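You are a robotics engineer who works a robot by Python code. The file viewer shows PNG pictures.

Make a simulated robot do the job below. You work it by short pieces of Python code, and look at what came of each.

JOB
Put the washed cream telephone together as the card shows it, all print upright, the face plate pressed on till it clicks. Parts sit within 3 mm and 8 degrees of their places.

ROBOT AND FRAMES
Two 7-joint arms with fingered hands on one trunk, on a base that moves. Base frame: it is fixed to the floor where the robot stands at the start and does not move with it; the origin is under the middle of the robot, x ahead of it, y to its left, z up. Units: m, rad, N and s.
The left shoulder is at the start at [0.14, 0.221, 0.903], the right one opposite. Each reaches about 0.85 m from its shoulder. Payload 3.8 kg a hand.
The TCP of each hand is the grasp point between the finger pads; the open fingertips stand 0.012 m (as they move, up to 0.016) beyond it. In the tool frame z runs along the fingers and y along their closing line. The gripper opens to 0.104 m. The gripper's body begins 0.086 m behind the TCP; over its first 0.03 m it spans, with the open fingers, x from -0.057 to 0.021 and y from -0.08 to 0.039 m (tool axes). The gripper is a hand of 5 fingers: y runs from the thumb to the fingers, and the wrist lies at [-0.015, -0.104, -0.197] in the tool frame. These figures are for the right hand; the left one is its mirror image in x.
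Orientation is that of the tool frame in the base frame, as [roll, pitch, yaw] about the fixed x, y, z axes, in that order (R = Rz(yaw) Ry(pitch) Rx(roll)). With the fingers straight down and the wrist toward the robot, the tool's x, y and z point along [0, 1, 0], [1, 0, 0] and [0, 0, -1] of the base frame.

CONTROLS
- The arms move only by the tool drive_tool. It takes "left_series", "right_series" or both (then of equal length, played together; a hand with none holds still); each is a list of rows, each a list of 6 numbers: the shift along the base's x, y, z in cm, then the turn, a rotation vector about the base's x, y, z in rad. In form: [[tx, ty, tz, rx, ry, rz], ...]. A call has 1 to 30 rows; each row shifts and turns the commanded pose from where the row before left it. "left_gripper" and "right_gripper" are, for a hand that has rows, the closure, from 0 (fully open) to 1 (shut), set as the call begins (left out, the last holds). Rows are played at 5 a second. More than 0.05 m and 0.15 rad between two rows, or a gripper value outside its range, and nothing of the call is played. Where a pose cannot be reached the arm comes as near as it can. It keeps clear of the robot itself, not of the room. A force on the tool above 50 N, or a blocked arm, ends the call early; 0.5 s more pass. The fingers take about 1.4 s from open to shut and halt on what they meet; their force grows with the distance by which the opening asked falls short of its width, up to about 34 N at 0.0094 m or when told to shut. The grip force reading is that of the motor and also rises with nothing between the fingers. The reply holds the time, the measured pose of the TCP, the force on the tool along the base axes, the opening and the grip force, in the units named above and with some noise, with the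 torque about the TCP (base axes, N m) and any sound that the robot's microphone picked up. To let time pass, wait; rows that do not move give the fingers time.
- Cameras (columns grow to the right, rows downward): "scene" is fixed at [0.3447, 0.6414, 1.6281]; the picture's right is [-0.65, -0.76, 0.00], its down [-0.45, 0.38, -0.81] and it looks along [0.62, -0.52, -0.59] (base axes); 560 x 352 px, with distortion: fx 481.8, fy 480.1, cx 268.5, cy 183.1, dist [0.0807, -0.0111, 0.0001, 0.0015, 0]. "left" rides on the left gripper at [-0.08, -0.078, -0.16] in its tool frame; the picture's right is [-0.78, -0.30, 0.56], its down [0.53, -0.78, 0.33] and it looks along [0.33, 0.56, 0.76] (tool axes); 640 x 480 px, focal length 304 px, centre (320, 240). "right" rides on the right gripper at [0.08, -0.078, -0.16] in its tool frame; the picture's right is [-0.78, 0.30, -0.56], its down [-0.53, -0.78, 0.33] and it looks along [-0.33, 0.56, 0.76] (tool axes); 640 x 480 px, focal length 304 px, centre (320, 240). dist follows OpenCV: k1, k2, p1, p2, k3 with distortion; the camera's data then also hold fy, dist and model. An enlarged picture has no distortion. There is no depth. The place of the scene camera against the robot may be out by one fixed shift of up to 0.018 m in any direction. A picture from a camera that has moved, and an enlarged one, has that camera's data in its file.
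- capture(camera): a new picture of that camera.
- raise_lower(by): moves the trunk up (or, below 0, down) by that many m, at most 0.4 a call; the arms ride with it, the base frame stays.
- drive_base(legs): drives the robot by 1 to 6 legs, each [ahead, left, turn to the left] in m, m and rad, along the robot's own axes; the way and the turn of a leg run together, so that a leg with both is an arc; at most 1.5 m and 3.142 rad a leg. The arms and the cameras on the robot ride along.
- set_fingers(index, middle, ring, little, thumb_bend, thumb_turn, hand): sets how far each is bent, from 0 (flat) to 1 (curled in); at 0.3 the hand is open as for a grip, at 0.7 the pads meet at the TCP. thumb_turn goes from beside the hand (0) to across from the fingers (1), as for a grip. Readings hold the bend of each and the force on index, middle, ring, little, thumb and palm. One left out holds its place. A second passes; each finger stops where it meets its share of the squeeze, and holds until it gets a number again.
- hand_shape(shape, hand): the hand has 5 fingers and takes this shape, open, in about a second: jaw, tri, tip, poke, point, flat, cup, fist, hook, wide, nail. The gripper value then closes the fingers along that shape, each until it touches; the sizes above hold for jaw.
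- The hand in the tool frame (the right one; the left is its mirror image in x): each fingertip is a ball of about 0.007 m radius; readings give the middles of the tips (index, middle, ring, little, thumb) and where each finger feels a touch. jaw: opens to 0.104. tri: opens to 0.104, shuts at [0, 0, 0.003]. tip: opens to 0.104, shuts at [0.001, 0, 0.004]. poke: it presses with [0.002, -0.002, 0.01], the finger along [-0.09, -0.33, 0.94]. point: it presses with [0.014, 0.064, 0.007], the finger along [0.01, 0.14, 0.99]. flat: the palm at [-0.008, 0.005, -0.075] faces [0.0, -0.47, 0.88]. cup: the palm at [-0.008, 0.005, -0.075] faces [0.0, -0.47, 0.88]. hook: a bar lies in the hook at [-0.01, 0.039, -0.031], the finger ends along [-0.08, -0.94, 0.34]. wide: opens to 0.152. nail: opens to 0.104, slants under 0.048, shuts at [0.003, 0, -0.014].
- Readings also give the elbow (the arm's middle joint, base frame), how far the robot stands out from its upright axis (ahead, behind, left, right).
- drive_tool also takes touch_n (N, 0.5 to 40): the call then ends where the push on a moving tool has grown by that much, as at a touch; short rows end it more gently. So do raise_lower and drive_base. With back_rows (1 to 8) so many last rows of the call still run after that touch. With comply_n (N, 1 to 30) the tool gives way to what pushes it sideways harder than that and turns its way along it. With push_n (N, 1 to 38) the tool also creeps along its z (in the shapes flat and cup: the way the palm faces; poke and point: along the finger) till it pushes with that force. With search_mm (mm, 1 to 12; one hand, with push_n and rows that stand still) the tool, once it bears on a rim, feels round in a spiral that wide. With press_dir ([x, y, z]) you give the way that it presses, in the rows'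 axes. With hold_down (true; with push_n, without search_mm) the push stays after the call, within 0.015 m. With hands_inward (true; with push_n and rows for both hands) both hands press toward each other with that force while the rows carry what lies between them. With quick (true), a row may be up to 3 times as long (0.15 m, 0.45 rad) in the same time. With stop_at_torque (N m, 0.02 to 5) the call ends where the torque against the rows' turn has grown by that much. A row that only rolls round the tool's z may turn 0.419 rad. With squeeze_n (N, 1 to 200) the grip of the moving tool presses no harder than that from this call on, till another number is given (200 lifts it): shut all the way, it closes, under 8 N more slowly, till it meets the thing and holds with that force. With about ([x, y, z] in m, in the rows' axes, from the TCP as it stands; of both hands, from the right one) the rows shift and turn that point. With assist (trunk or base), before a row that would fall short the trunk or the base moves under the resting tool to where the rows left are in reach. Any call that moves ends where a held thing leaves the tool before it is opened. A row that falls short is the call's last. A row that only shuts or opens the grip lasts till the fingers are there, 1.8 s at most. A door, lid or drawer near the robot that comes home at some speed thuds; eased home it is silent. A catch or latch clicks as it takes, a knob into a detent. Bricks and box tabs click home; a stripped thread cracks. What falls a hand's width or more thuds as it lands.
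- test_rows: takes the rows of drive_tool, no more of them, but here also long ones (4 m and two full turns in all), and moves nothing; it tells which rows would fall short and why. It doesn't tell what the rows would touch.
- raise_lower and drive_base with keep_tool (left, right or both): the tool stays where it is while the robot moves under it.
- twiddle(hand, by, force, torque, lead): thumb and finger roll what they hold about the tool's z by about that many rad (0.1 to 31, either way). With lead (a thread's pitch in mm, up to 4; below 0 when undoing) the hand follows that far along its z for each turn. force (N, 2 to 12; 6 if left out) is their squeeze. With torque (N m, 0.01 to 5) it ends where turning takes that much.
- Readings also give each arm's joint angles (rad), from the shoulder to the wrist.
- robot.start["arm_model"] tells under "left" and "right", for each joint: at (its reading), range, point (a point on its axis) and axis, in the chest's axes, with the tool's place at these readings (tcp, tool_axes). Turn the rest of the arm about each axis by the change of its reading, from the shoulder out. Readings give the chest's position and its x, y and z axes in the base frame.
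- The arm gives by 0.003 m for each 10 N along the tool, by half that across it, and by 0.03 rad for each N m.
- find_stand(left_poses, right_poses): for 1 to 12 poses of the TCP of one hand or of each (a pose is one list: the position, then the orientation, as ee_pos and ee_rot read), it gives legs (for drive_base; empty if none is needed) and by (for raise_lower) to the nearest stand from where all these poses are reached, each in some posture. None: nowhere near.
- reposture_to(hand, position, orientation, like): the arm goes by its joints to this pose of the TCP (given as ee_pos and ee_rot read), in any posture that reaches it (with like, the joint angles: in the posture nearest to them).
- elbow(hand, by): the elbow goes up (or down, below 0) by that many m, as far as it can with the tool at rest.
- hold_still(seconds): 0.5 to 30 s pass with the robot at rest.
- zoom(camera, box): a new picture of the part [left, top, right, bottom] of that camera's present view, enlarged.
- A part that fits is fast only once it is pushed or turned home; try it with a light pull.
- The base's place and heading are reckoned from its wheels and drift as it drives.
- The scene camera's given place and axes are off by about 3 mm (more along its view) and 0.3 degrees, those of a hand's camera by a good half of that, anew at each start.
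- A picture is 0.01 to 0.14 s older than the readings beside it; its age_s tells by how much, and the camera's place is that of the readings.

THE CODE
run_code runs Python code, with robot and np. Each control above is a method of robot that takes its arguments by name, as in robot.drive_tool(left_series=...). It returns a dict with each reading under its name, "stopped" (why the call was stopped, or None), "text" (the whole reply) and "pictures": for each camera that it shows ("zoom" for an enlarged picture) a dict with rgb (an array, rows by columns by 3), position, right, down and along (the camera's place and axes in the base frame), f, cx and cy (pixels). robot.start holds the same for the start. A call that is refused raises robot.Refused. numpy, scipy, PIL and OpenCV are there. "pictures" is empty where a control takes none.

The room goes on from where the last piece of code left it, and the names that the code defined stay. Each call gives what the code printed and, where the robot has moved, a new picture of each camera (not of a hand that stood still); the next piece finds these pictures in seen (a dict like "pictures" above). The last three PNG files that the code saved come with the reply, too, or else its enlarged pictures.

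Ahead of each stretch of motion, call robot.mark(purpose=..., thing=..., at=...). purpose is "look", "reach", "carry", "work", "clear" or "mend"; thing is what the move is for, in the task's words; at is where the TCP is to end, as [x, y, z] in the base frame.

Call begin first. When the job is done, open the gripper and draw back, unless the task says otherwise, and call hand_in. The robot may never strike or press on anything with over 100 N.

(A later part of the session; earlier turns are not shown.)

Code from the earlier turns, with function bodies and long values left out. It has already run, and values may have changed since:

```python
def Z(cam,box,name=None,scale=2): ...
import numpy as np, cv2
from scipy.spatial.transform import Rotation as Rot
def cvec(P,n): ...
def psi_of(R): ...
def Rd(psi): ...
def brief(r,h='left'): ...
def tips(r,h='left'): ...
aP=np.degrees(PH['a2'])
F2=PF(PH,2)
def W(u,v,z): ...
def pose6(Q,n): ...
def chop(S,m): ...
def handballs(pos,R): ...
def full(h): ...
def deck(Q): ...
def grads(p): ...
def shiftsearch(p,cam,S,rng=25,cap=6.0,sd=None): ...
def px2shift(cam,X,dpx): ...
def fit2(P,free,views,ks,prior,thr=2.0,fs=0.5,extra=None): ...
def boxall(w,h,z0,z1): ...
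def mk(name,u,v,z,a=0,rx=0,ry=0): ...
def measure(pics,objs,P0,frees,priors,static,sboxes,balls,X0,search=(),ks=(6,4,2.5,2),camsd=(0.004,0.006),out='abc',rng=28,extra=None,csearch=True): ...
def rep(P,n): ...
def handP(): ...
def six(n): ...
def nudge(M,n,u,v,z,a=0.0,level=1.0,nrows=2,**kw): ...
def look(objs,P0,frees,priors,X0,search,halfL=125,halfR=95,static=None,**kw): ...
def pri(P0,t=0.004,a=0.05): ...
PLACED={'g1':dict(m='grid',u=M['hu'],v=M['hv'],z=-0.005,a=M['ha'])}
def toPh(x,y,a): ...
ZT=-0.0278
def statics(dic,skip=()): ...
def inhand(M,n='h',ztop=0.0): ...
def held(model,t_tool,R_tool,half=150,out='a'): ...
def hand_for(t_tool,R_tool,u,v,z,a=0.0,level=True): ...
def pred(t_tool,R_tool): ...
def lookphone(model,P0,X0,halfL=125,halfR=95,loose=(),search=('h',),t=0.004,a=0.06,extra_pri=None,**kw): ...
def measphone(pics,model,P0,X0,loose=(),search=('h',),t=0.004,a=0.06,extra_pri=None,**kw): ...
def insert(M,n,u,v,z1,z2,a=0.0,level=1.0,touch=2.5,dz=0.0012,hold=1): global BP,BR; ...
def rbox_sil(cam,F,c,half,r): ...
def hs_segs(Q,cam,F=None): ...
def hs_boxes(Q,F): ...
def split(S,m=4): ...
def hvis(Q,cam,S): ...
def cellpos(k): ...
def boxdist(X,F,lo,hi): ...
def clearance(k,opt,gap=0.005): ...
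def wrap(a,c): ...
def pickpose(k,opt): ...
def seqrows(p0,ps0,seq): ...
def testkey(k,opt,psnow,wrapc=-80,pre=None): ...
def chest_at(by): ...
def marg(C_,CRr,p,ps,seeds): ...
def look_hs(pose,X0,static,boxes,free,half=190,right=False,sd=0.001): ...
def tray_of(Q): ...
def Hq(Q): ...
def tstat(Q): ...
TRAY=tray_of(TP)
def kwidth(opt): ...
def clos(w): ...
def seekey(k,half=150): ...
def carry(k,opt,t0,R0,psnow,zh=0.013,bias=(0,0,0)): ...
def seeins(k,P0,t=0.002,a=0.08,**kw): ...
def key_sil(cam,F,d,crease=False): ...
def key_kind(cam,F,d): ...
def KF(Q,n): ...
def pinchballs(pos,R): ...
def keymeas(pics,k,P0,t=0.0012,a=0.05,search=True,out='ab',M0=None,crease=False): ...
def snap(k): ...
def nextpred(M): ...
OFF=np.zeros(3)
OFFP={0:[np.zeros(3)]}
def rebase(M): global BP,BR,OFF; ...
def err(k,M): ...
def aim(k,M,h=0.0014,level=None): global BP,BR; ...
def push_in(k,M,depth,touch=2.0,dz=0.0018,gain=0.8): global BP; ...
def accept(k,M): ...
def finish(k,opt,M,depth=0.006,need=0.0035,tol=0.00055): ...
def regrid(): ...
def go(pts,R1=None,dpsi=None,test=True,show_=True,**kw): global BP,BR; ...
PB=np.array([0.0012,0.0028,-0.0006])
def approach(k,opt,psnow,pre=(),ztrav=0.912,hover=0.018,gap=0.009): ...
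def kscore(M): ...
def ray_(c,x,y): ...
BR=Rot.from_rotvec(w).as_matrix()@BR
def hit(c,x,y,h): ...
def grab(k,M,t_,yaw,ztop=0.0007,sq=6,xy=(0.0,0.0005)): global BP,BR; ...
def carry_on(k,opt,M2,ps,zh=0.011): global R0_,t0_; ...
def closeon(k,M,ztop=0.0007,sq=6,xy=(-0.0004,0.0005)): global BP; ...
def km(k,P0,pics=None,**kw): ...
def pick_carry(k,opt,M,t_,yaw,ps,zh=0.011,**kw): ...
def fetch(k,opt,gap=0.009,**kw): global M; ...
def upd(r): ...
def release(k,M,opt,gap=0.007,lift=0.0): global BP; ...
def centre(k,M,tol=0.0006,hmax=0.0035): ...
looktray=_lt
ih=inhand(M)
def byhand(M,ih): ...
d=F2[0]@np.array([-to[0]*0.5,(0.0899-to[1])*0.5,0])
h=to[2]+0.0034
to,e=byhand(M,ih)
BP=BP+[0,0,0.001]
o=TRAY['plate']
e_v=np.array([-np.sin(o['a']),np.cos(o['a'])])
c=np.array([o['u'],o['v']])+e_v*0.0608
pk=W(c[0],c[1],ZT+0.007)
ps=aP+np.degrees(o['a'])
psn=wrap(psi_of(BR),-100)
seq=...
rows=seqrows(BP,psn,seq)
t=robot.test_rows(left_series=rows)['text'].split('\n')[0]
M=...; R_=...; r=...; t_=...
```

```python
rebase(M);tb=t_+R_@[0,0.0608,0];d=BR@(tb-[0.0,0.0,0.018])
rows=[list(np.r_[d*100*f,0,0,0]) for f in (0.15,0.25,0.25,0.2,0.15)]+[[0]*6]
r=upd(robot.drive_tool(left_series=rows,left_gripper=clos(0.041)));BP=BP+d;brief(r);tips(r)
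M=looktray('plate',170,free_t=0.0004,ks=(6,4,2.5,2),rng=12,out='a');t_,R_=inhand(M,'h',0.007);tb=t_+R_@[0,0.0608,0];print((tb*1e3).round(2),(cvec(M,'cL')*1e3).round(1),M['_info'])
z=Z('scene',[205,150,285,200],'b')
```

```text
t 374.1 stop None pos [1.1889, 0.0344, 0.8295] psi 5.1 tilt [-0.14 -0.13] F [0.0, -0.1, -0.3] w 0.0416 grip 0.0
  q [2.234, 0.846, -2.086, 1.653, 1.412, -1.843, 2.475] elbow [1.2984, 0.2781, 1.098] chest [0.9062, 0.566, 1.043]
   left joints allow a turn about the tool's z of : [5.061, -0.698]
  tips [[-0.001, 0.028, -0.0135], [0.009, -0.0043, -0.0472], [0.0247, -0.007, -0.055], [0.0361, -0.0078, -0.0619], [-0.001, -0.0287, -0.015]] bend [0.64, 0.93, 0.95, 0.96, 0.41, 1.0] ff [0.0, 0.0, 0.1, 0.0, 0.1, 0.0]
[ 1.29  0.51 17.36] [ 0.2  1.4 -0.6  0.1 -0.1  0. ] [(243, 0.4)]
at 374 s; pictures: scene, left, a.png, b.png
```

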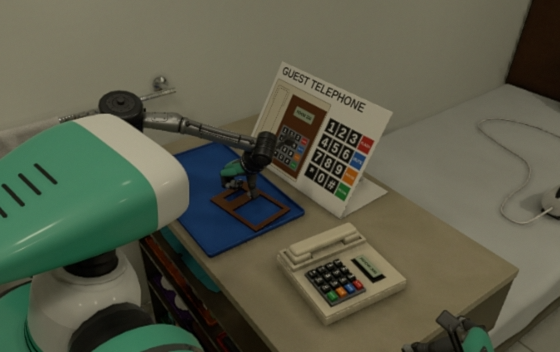

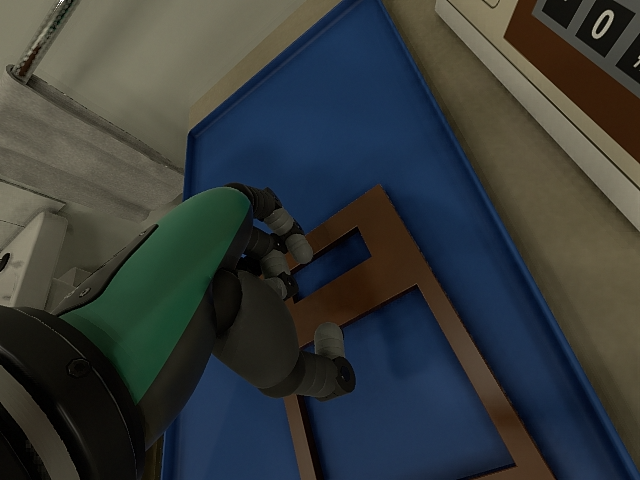

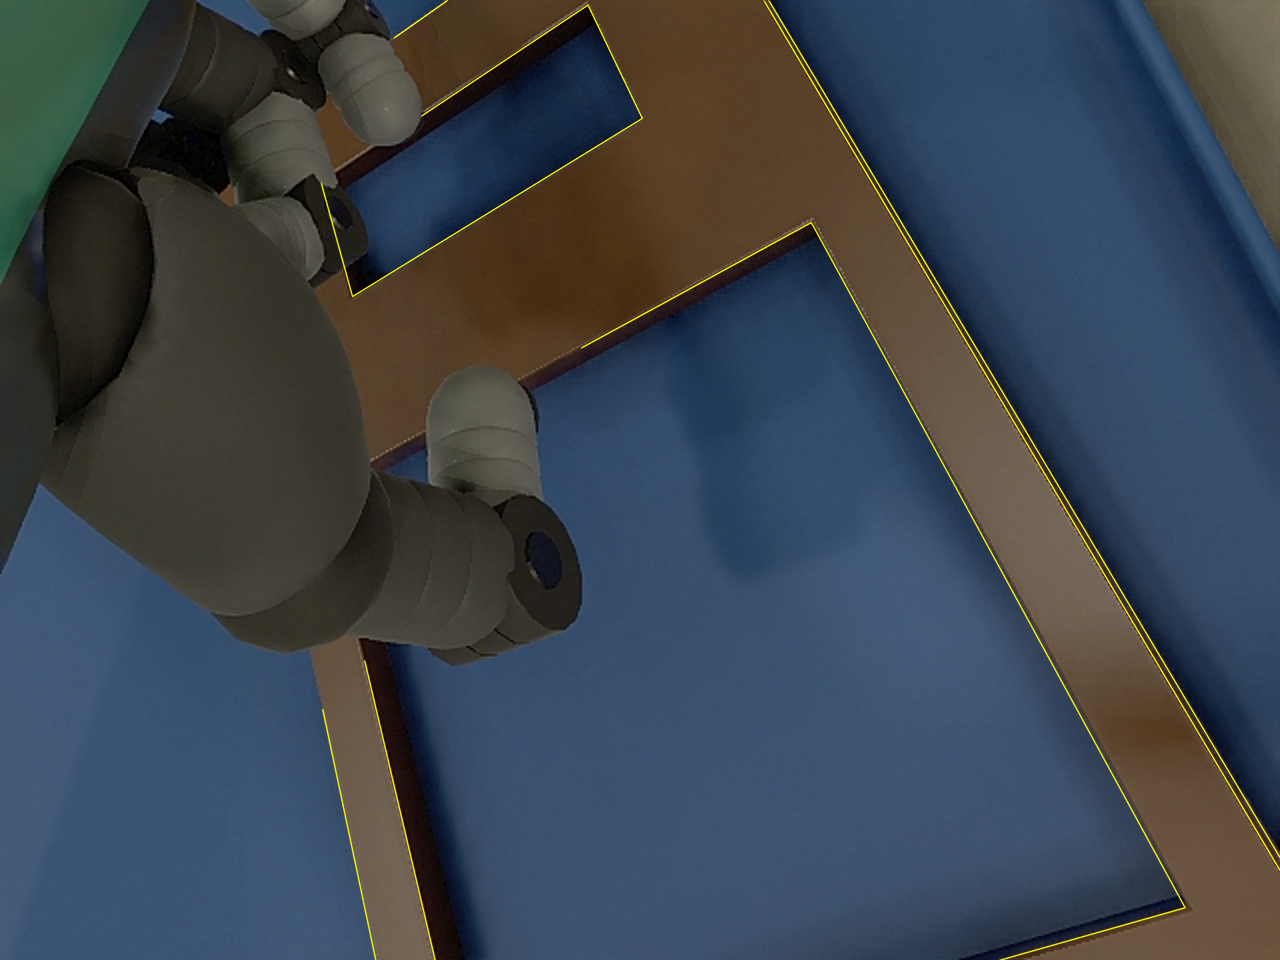

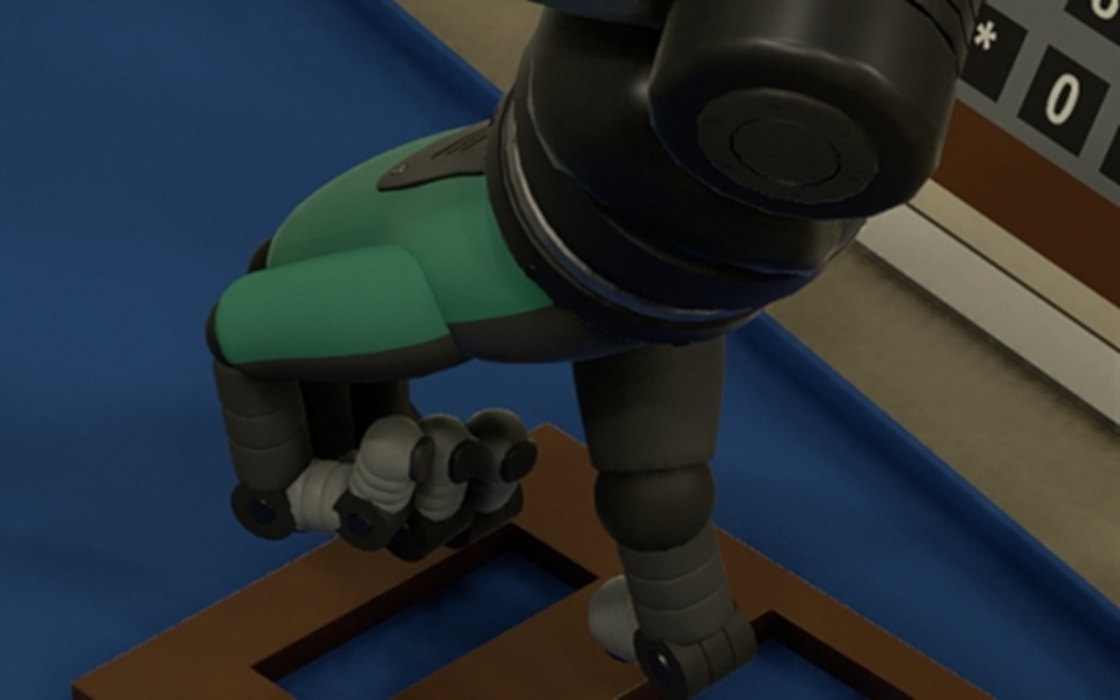

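```python
rebase(M);d=BR@np.array([(tb[0]+0.001)*0.8,(tb[1]+0.0003)*0.8,0])
rows=[[d[0]*60,d[1]*60,-0.45,0,0,0],[d[0]*40,d[1]*40,-0.5,0,0,0]]+[[0,0,-0.5,0,0,0]]*3+[[0,0,-0.25,0,0,0]]*2+[[0,0,-0.12,0,0,0]]*4
r=upd(robot.drive_tool(left_series=rows,touch_n=2.0));brief(r);tips(r)
BP=BP+d+[0,0,r['left_ee_pos'][2]-0.8295]
M=looktray('plate',170,free_t=0.0004,ks=(7,5,3,2),rng=16,out='a');t_,R_=inhand(M,'h',0.007);tb=t_+R_@[0,0.0608,0];print((tb*1e3).round(2),(cvec(M,'cL')*1e3).round(1),M['_info'])
z=Z('scene',[205,165,285,215],'b')
```

```text
t 376.4 stop stopped in row 9 (left hand): the force on the tool changed by as much as was asked; the commanded pose now lies on the row's line, as far along as the tool got pos [1.1906, 0.0371, 0.8009] psi 5.1 tilt [-0.02 -0.12] F [-0.1, -0.3, -0.4] w 0.0416 grip 0.0
  q [2.199, 0.843, -2.121, 1.662, 1.398, -1.791, 2.51] elbow [1.2998, 0.2799, 1.0907] chest [0.9062, 0.5661, 1.043]
   left joints allow a turn about the tool's z of : [5.061, -0.698]
   stopped in row 9 (left hand) : the force on the tool changed by as much as was asked; the commanded pose now lies on the row's line, as far along as the tool got
  tips [[-0.001, 0.028, -0.0135], [0.009, -0.0043, -0.0472], [0.0247, -0.007, -0.055], [0.0361, -0.0078, -0.0619], [-0.001, -0.0287, -0.015]] bend [0.64, 0.93, 0.95, 0.96, 0.41, 1.0] ff [0.0, 0.0, 0.0, 0.0, 0.0, 0.1]
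[ -1.6   -0.32 -11.29] [ 0.2 -1.2 -0.1  4.5  2.7 -0. ] [(192, 0.35)]
at 376 s; pictures: scene, left, a.png, b.png
```

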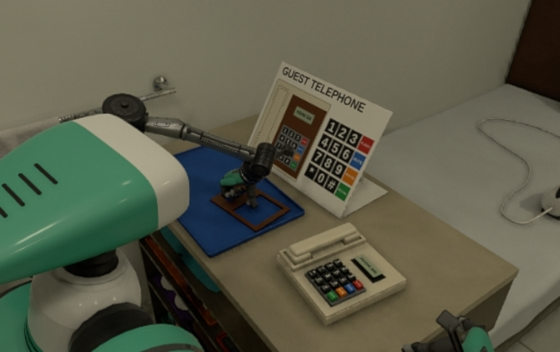

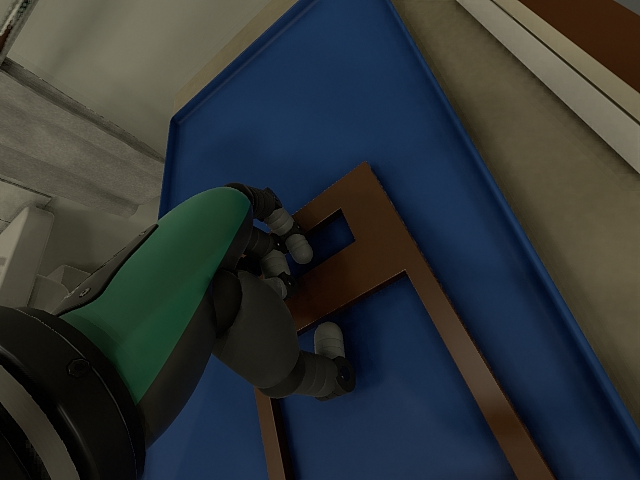

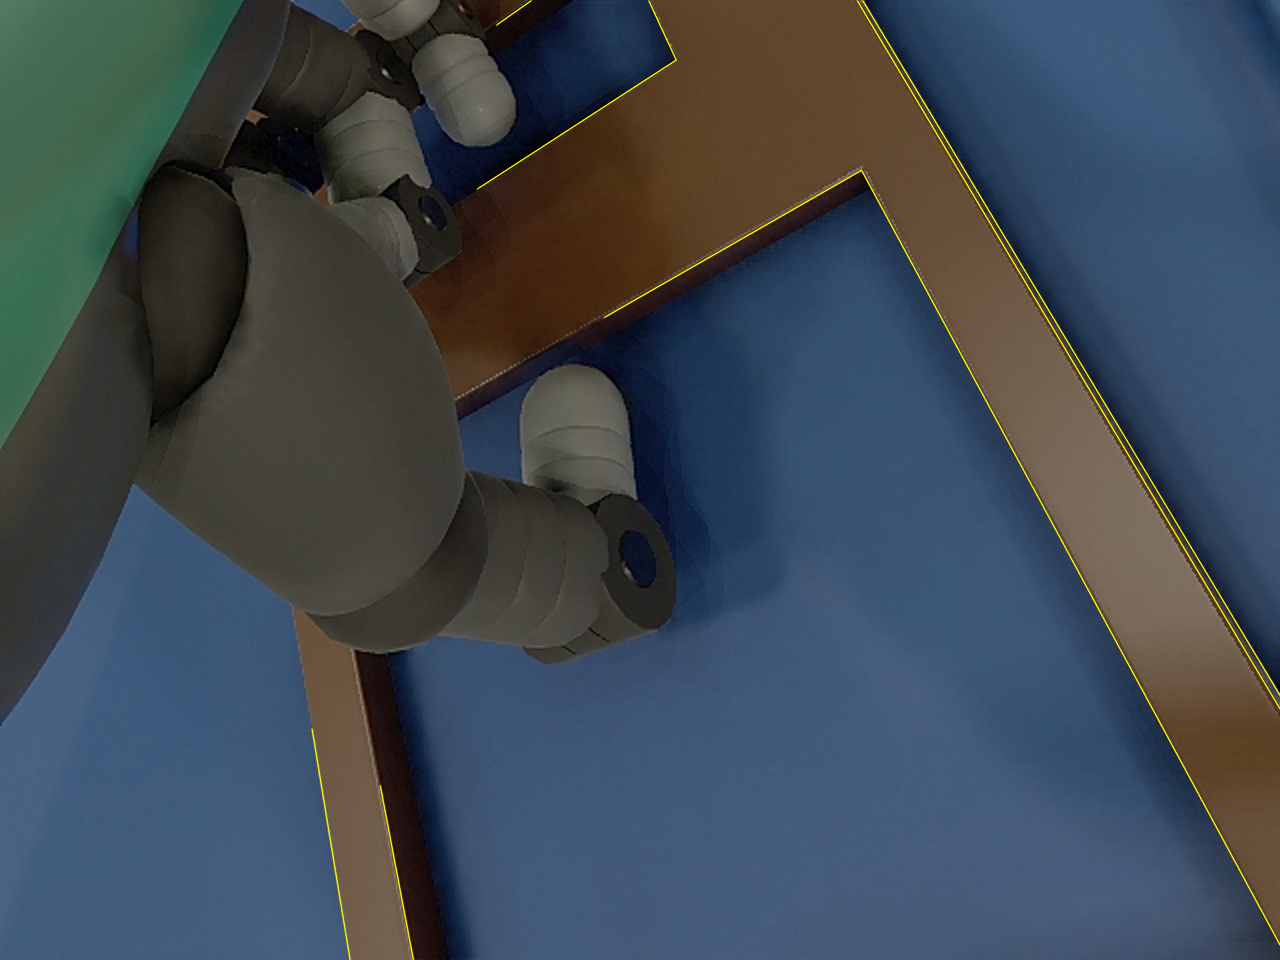

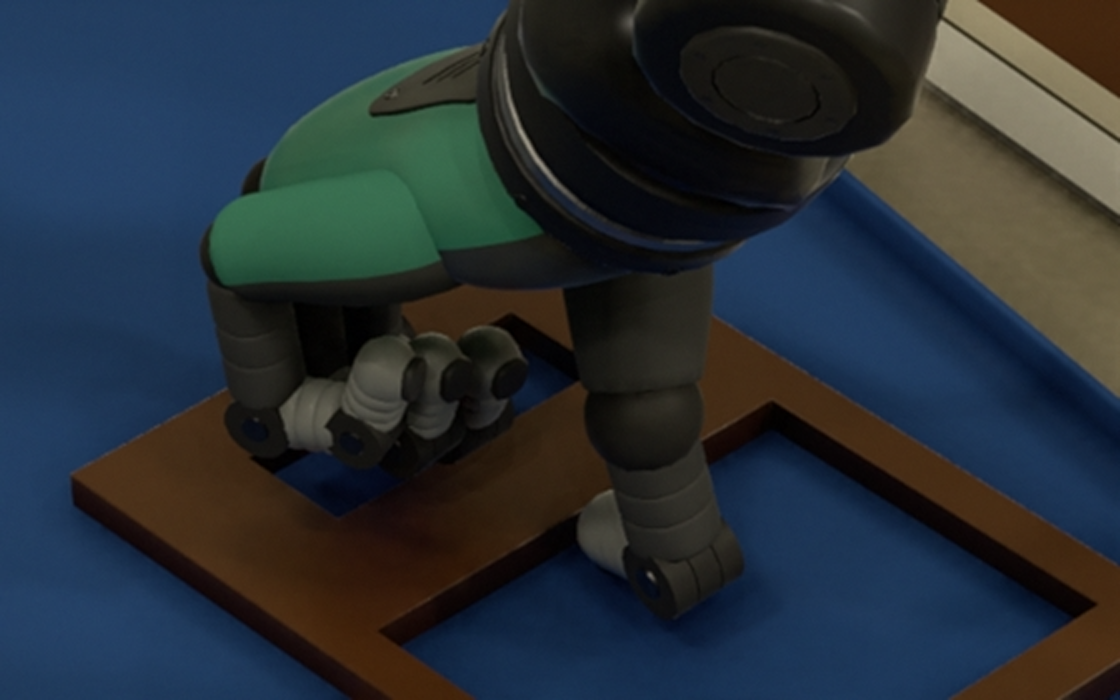

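```python
rebase(M);z_before=r['left_ee_pos'][2]
r=upd(robot.drive_tool(left_series=[[0]*6]*3,left_gripper=1.0,squeeze_n=7,push_n=3));brief(r);tips(r)
M=looktray('plate',170,free_t=0.001,ks=(7,5,3,2),rng=16,out='a');t_,R_=inhand(M,'h',0.007);tb=t_+R_@[0,0.0608,0];print((tb*1e3).round(2),R_.round(3),(cvec(M,'cL')*1e3).round(1),M['_info'])
z=Z('scene',[220,180,268,210],'b')
```

```text
t 378.5 stop None pos [1.1905, 0.0369, 0.8008] psi 5.1 tilt [-0.13 -0.24] F [0.5, -0.1, 2.8] w 0.0252 grip 6.8
  q [2.197, 0.843, -2.119, 1.66, 1.396, -1.789, 2.51] elbow [1.2982, 0.2772, 1.0917] chest [0.9061, 0.5664, 1.0431]
   left_mean force : [-0.1, 0.02, 4.17]
   left_touch : [[-0.0003, 0.015, -0.0084], None, None, None, [-0.0003, -0.0167, -0.0086]]
   right_mean force : [-0.29, 0.32, 0.04]
   left joints allow a turn about the tool's z of : [5.061, -0.698]
  tips [[-0.002, 0.0182, -0.0126], [0.0086, -0.0034, -0.0582], [0.0251, -0.0063, -0.0646], [0.0366, -0.0058, -0.0694], [-0.0028, -0.0218, -0.0142]] bend [0.71, 0.99, 1.0, 1.0, 0.5, 1.0] ff [7.9, 0.1, 0.1, 0.1, 7.8, 0.0]
[ -1.58  -0.72 -11.32] [[-1.     0.    -0.005]
 [ 0.     1.     0.001]
 [ 0.005  0.001 -1.   ]] [-0.3 -0.1 -0.1  4.4  1.9 -0. ] [(194, 0.31)]
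at 379 s; pictures: scene, left, a.png, b.png
```

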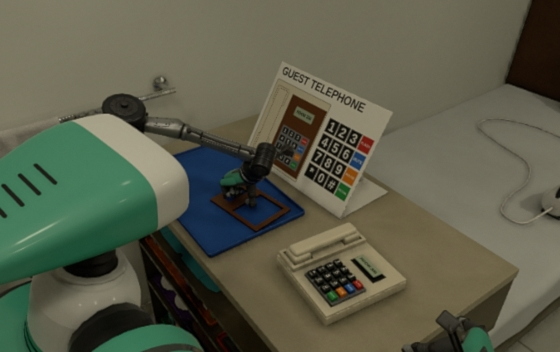

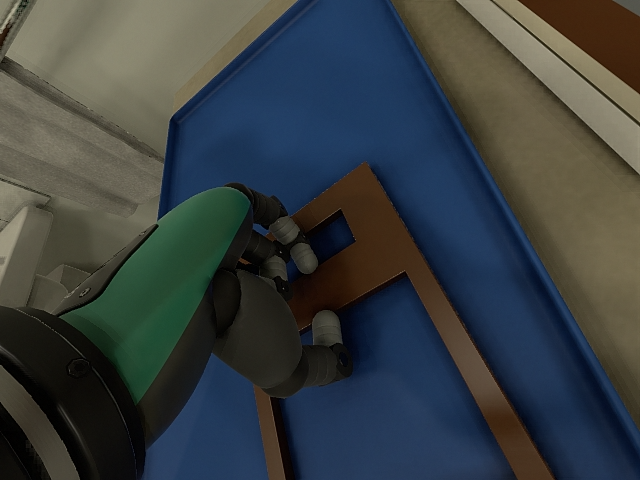

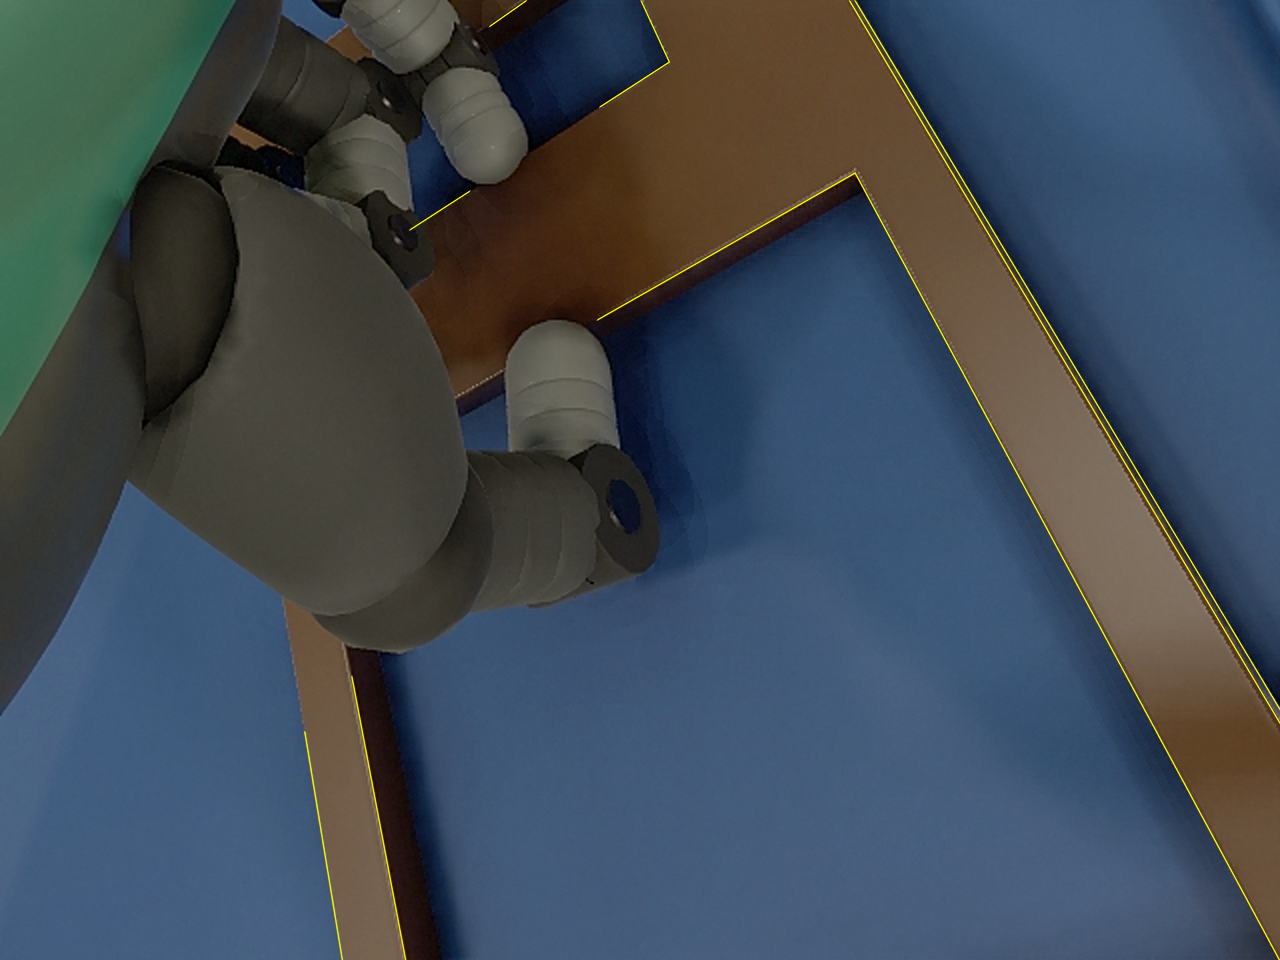

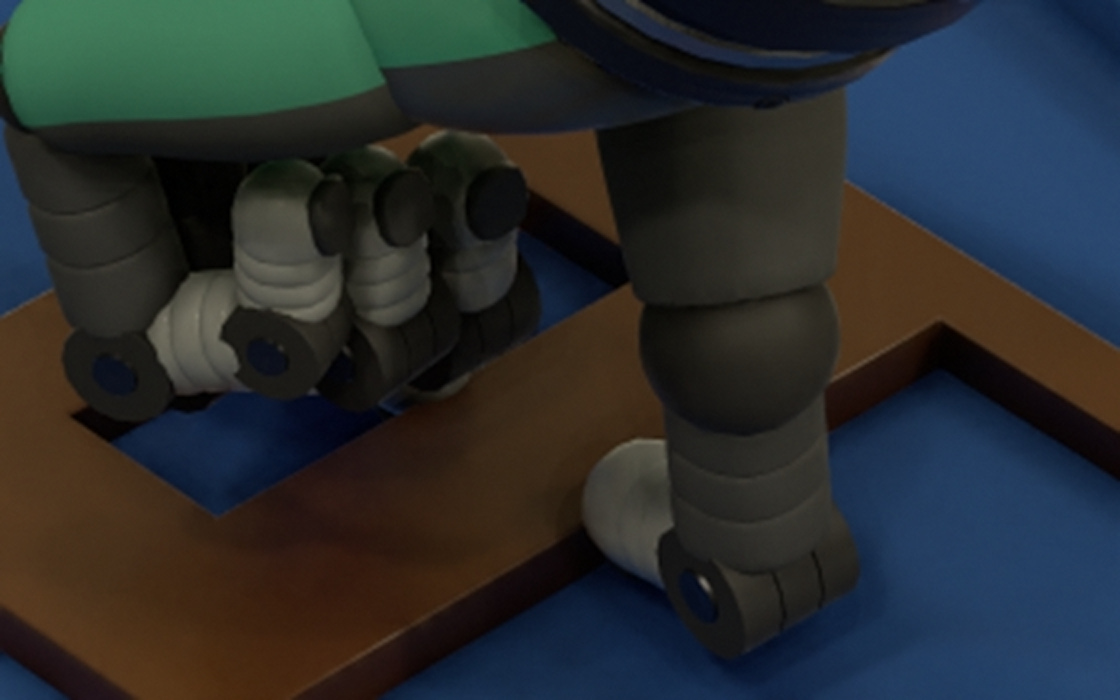

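```python
rebase(M);t0_,R0_=inhand(M);print(t0_)
robot.mark(purpose='carry',thing='face plate',at=[float(x) for x in W(0,0.0608,0.012)])
r=upd(robot.drive_tool(left_series=[[0,0,0.4,0,0,0],[0,0,0.6,0,0,0],[0,0,0.7,0,0,0],[0,0,0.7,0,0,0],[0]*6,[0]*6]));BP=BP+[0,0,0.024];brief(r);tips(r)
Mh=held('plate',t0_,R0_,half=220,out='a');t1,R1=inhand(Mh);print((t1*1e3).round(2),np.degrees(Rot.from_matrix(R0_.T@R1).as_rotvec()).round(2),Mh['_info'])
z=Z('scene',[195,160,305,229],'b')
```

```text
[-0.0015 -0.0615 -0.0043]
t 379.8 stop None pos [1.1893, 0.0387, 0.8222] psi 5.1 tilt [-0.14 -0.13] F [-0.2, 0.1, -1.5] w 0.0247 grip 7.3
  q [2.229, 0.85, -2.094, 1.665, 1.41, -1.834, 2.489] elbow [1.3014, 0.2807, 1.0942] chest [0.9062, 0.566, 1.043]
   left_mean force : [0.19, 0.32, -0.26]
   left_touch : [[-0.0003, 0.0137, -0.0093], None, None, None, [0.0002, -0.0163, -0.0085]]
   right_mean force : [-0.22, -0.33, 0.0]
   left joints allow a turn about the tool's z of : [5.061, -0.698]
  tips [[-0.002, 0.0182, -0.0126], [0.0092, -0.0032, -0.0583], [0.0254, -0.0051, -0.0653], [0.0367, -0.0056, -0.0706], [-0.0023, -0.0215, -0.0144]] bend [0.71, 1.0, 1.0, 1.0, 0.5, 1.0] ff [6.8, 0.1, 0.0, 0.1, 6.6, 0.1]
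[ -1.9  -62.06  -3.38] [0.82 2.43 0.08] [(231, 0.26)]
at 380 s; pictures: scene, left, a.png, b.png
```

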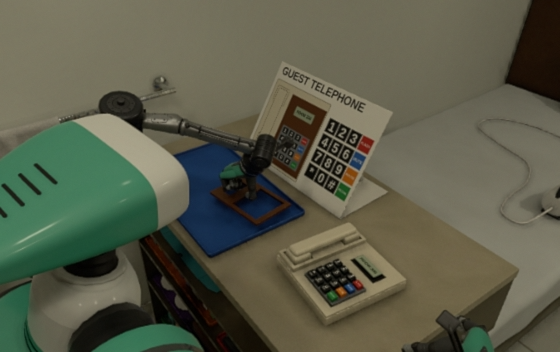

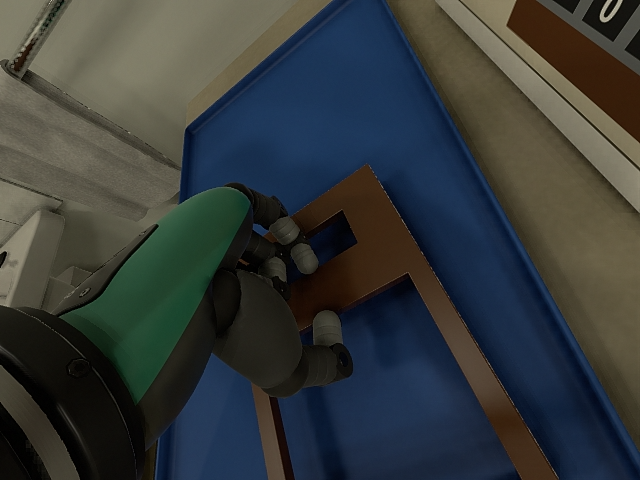

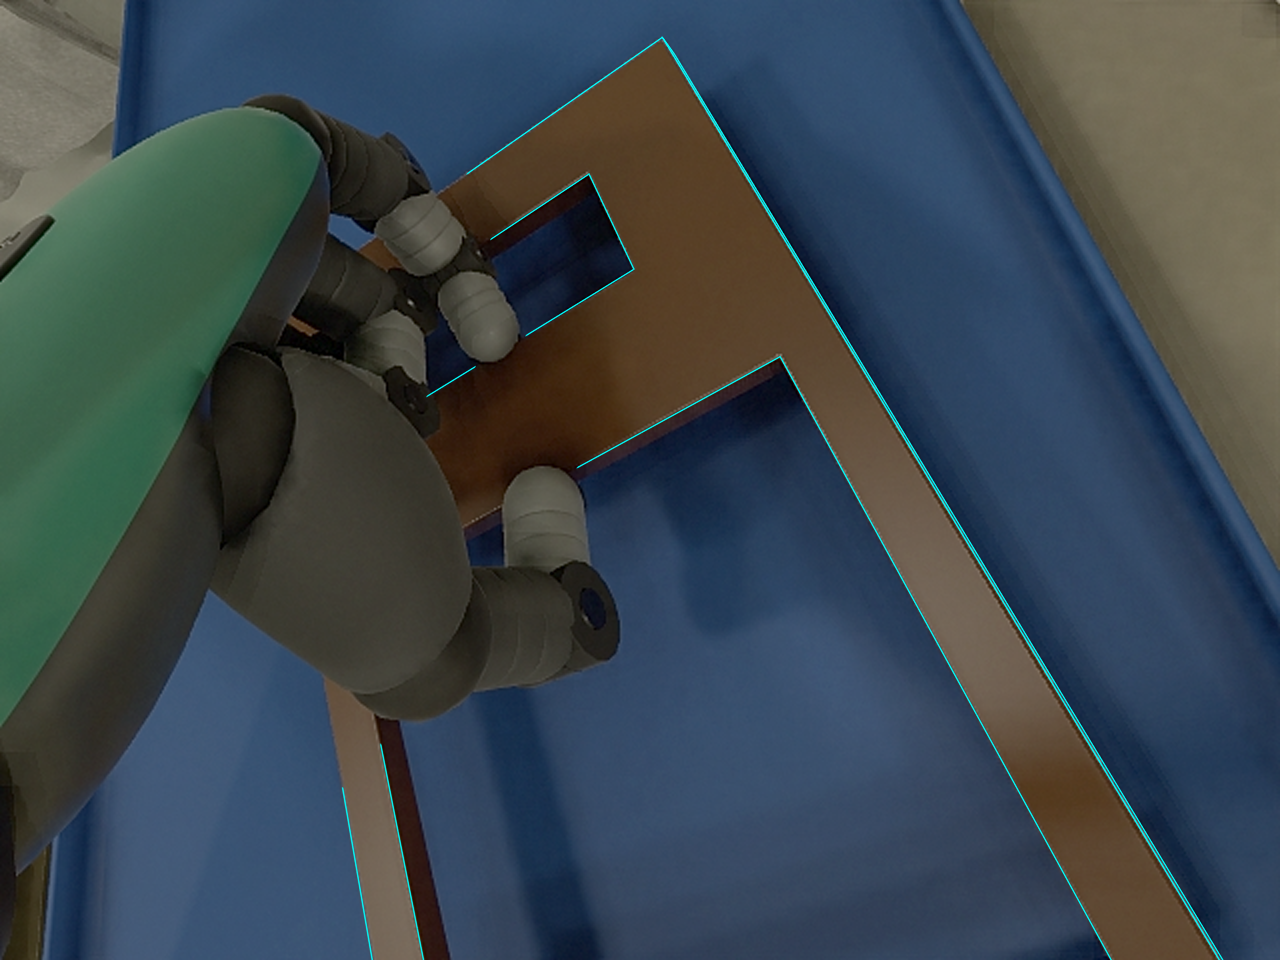

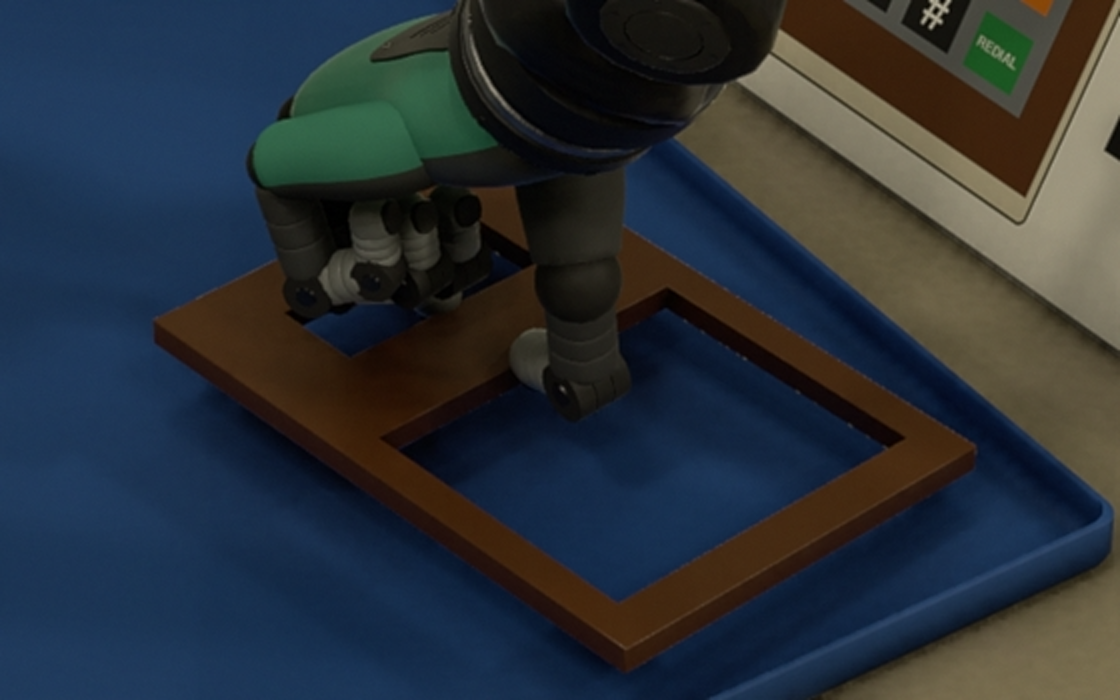

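```python
TH=np.radians(9.5)
def platepose(u,voff,h,th=TH,a=0.0,ry=0.0):
    R=Rot.from_euler('xyz',[th,ry,a]).as_matrix();b=np.array([0,-0.05975,0]);piv=np.array([u,voff,h])+Rot.from_euler('z',a).as_matrix()@b
    return R,piv-R@b
t0_,R0_=t1,R1
bias=np.mean(OFFP[0][-1:],0)-OFF;print(bias)
Rp,tp=platepose(0.001,-0.001,0.021)
Rt=F2[0]@Rp@R0_.T;tg=W(*(tp-bias))-Rt@t0_;psn=wrap(psi_of(BR),0);pp=wrap(psi_of(Rt),-100);print(tg,pp,np.degrees(Rt[:2,2]))
r=go([[BP[0],BP[1],0.912],[tg[0],tg[1],0.918],tg],Rt,dpsi=pp-psn,span=(0.12,0.88),rad=0.03,wmax=0.11,vmax=0.028)
if r is not None:
    TRAY.pop('plate');tips(r);print(r.get('left_touch'))
    Mh=held('plate',t0_,R0_,half=220,out='c');t1,R1=inhand(Mh);print((t1*1e3).round(2),np.degrees(Rot.from_matrix(R0_.T@R1).as_rotvec()).round(2),Mh['_info'])
    M=lookphone('plate',pred(t1,R1),[0,0.02,0.02],halfL=260,halfR=150,t=0.003,a=0.03)
```

```text
[ 0.0006 -0.0017 -0.0003]
[0.7975 0.0129 0.8711] -100.70448560195996 [-4.2537 -8.0232]
rows 28 t 385.5 None [0.7965, 0.0154, 0.8681] psi -100.4 q [2.201, 0.314, -1.908, 1.695, 1.045, -1.103, 1.536] elbow z 1.1201 {}
  tips [[-0.002, 0.0182, -0.0126], [0.0092, -0.0032, -0.0583], [0.0254, -0.0051, -0.0653], [0.0367, -0.0056, -0.0706], [-0.0023, -0.0215, -0.0144]] bend [0.71, 1.0, 1.0, 1.0, 0.5, 1.0] ff [6.6, 0.0, 0.0, 0.0, 6.5, 0.0]
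[[0.0007, 0.0139, -0.0092], None, None, None, [0.0002, -0.0176, -0.0082]]
[ -1.38 -61.2   -1.57] [0.63 2.99 0.02] [(227, 0.13)]
h u -0.13(0.12) v -1.31(0.11) z 29.05(0.15) a 0.62(0.10) rx 10.19(0.13) ry 2.77(0.15) [(1020, 0.54), (1203, 0.51)]
  cL [-0.1 -2.  -0.6  0.6 -0.6  1.5] cR [-1.6  1.1 -0.7  0.5  2.5  1.7]
at 386 s; pictures: scene, left, c.png, a.png, b.png
```

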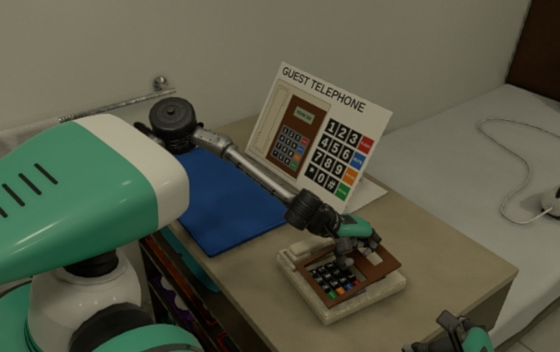

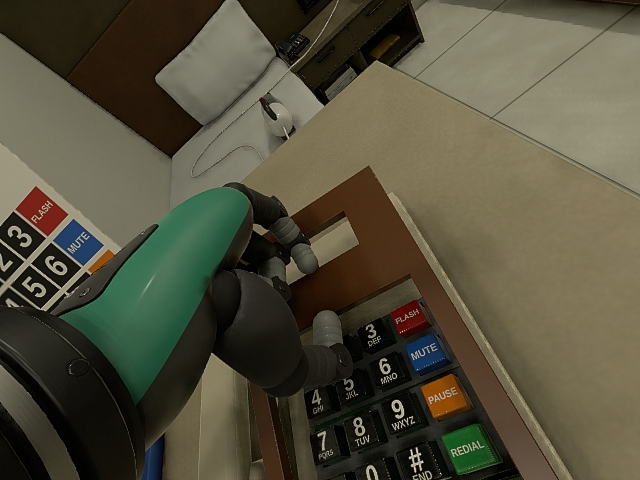

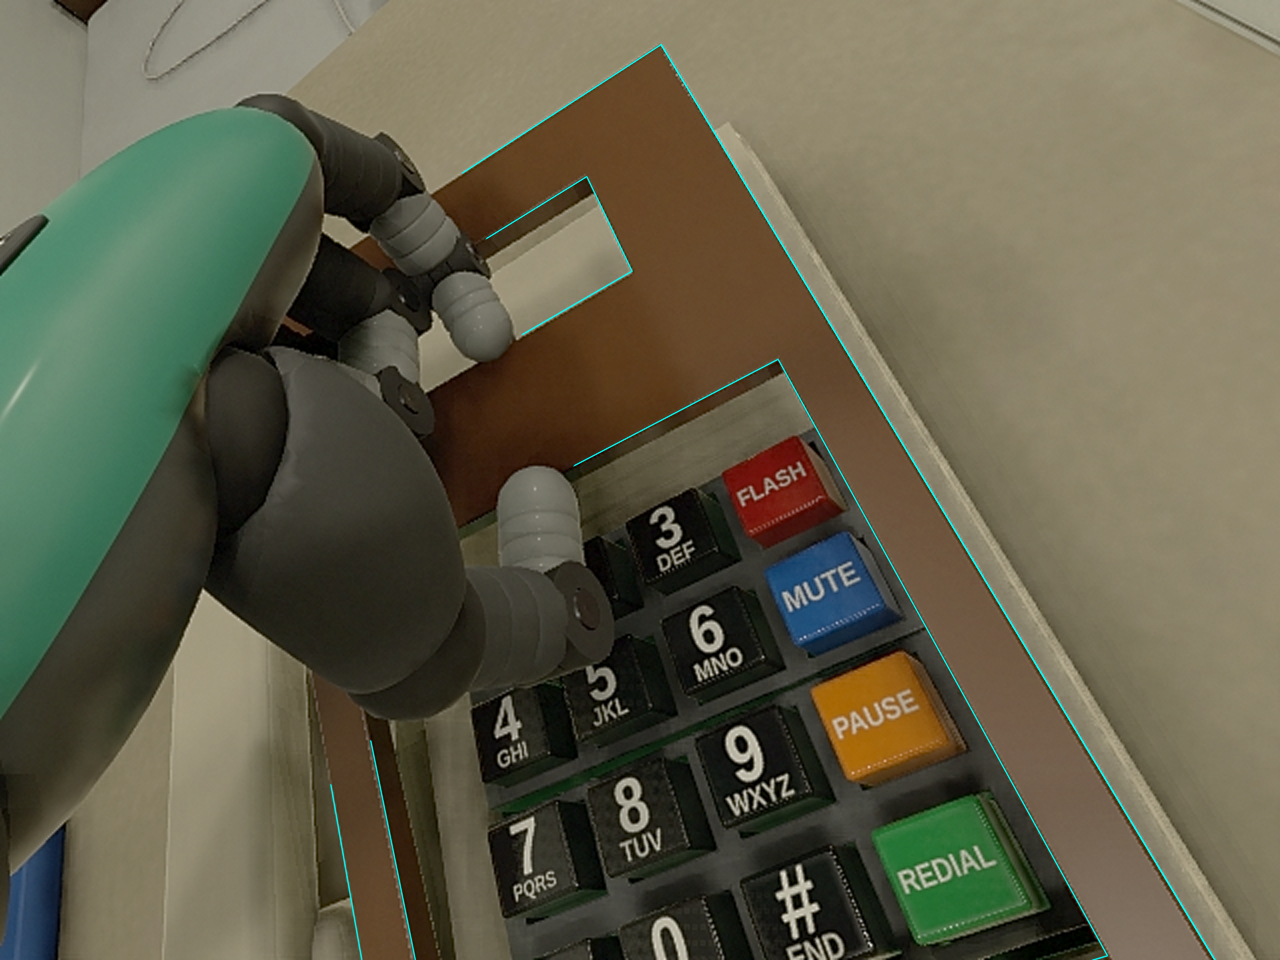

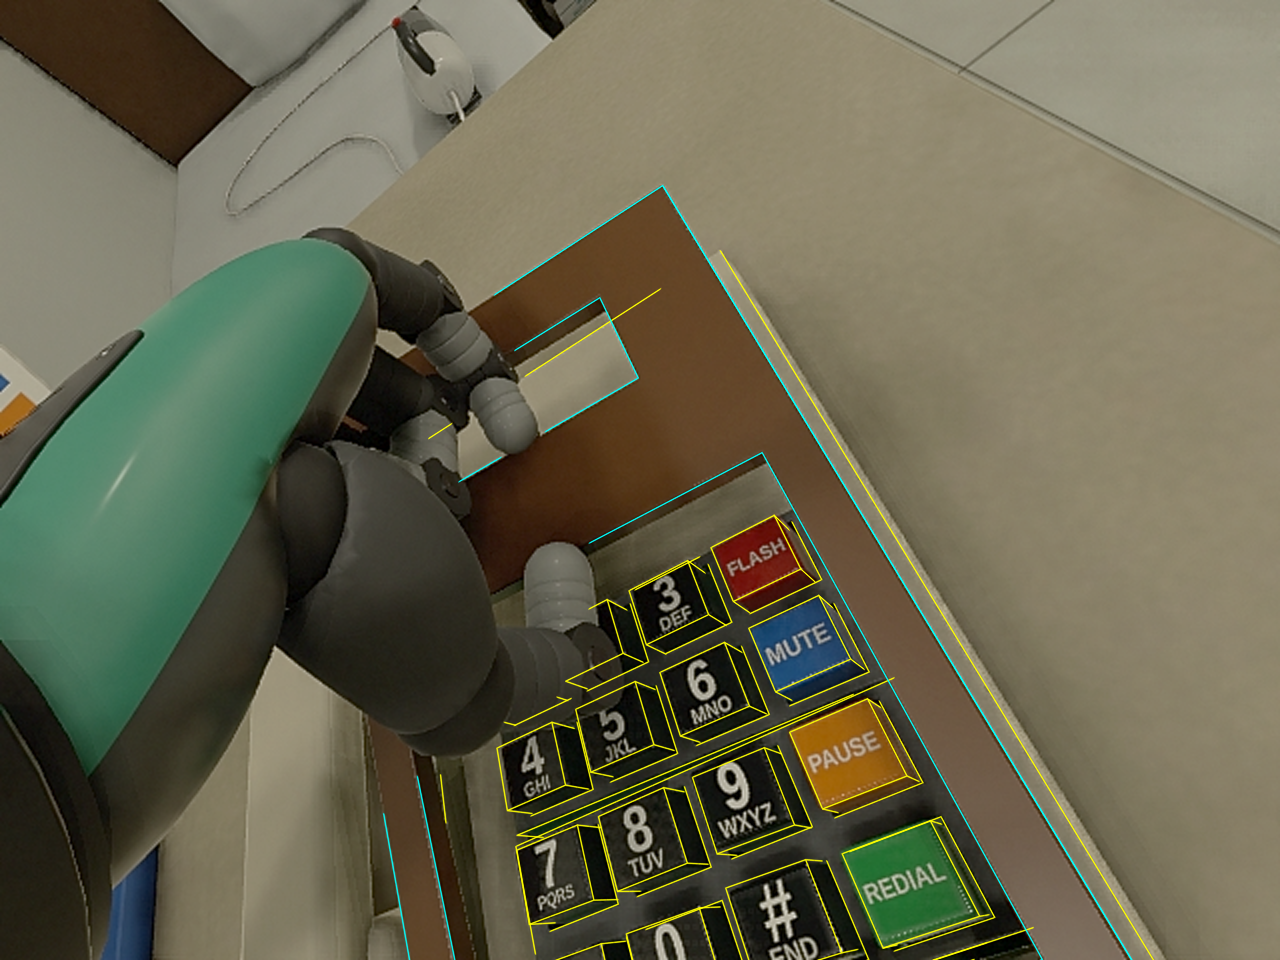

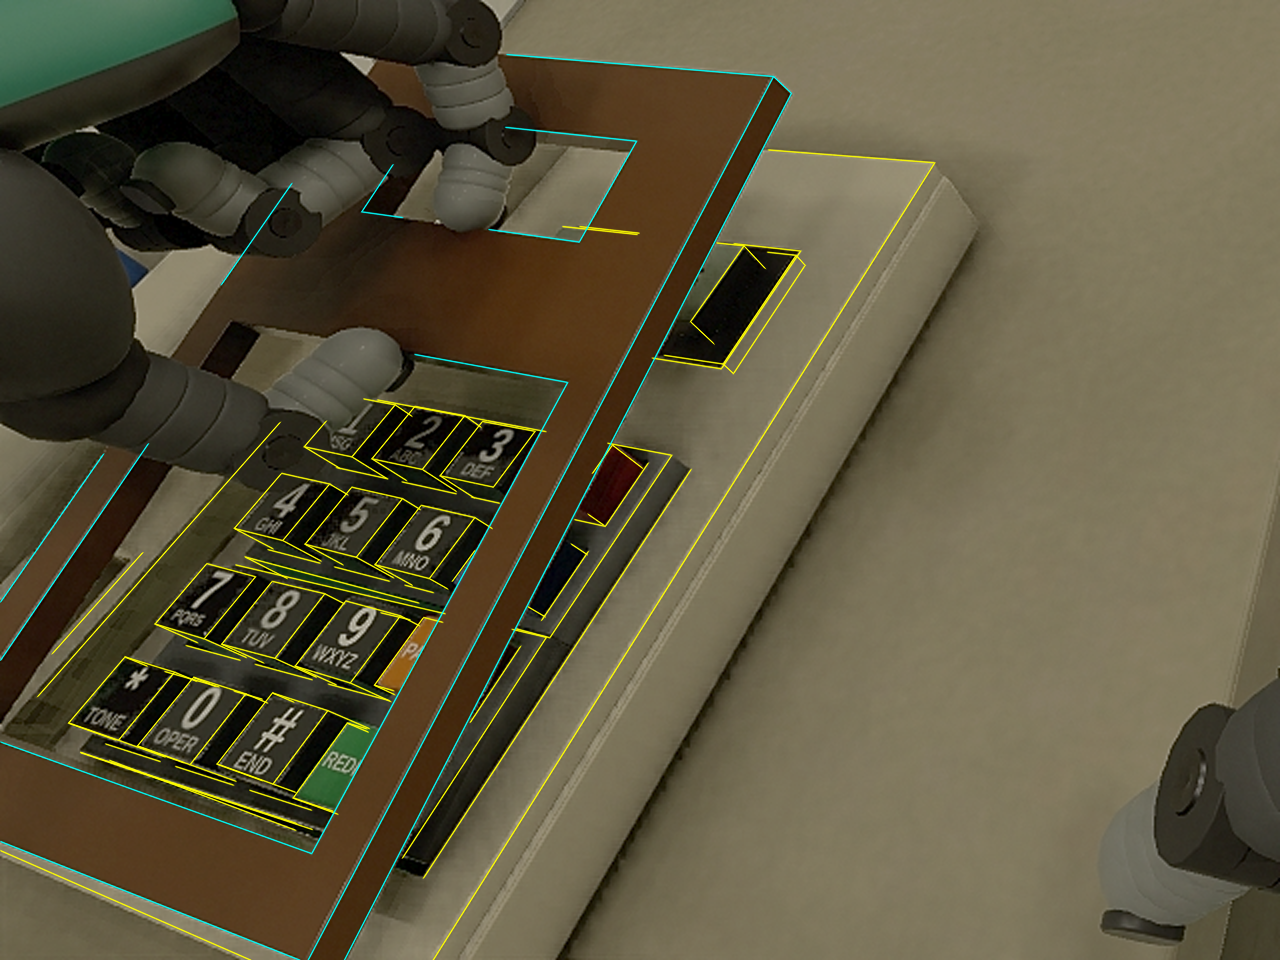

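```python
def moveplate(M,u,voff,h,th,ry=0.0,fr=(0.3,0.4,0.3),**kw):
    global BP,BR
    Ro,to=pose6(M,'h');Rt,tt=platepose(u,voff,h,th,0.0,ry)
    hp,hR=handP();c=cvec(M,'cL');ht=M['_X0']+Rot.from_rotvec(c[3:]).as_matrix()@(hp-M['_X0'])+c[:3]
    dR=Rt@Ro.T;d=F2[0]@(tt+dR@(ht-to)-ht);Rw=F2[0]@dR@F2[0].T;row=np.r_[d*100,Rot.from_matrix(Rw).as_rotvec()]
    print('move',(F2[0].T@d*1e3).round(2),np.degrees(Rot.from_matrix(dR).as_rotvec()).round(2))
    r=upd(robot.drive_tool(left_series=[list(row*f) for f in fr],**kw));BP=BP+d;BR=Rw@BR
    print(r['time'],r['stopped'],r['left_wrist_force'],r.get('left_touch'));return r
def platereport(M):
    Ro,to=pose6(M,'h')
    for nm,p in dict(botL=[-0.0627,-0.0597,0],botR=[0.0627,-0.0597,0],winBL=[-0.05165,-0.0452,0],winBR=[0.05165,-0.0452,0],winTL=[-0.05165,0.0452,0],winTR=[0.05165,0.0452,0],top=[0,0.1237,0]).items():print('  ',nm,((Ro@p+to)*1e3).round(2),end='')
    print('\n   bar in tool',((inhand(M)[0]+inhand(M)[1]@[0,0.0608,0])*1e3).round(2))
def seeplate(ih,**kw):
    Mh=held('plate',*ih,half=220,out='c');ih=inhand(Mh)
    M=lookphone('plate',pred(*ih),[0,0.0,0.012],halfL=260,halfR=150,t=0.0015,a=0.02,**kw);platereport(M);return M
platereport(M);ih=inhand(M)
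r=moveplate(M,0.0002,-0.0010,0.006,np.radians(10.0),ry=np.radians(0.3),touch_n=2.5)
M=seeplate(ih)
```

```text
botL [-62.63 -60.75  21.54]   botR [ 62.61 -59.4   15.47]   winBL [-51.63 -46.36  23.56]   winBR [ 51.55 -45.24  18.57]   winTL [-51.81  42.62  39.54]   winTR [51.36 43.73 34.54]   top [ -0.39 120.44  50.91]
   bar in tool [-1.36 -0.81 -3.27]
move [  0.72  -0.56 -12.91] [-0.18 -2.47 -0.61]
386.5 None [0.2, -0.1, -0.6] [[0.0017, 0.0145, -0.0095], None, None, None, [0.001, -0.017, -0.0082]]
h u -1.16(0.11) v -1.02(0.10) z 17.31(0.15) a -0.18(0.10) rx 9.82(0.14) ry 0.33(0.14) [(949, 0.59), (1158, 0.58)]
  cL [-1.5 -1.   0.2  1.4  1.7 -1.4] cR [-1.3  1.  -0.7  0.1  3.2  3.3]
   botL [-64.1  -59.65   7.49]   botR [ 61.29 -60.05   6.76]   winBL [-52.99 -45.4    9.9 ]   winBR [ 50.3  -45.73   9.3 ]   winTL [-52.62  43.68  25.32]   winTR [50.68 43.35 24.72]   top [ -0.64 120.86  38.42]
   bar in tool [-1.38 -0.8  -3.19]
at 387 s; pictures: scene, left, c.png, a.png, b.png
```

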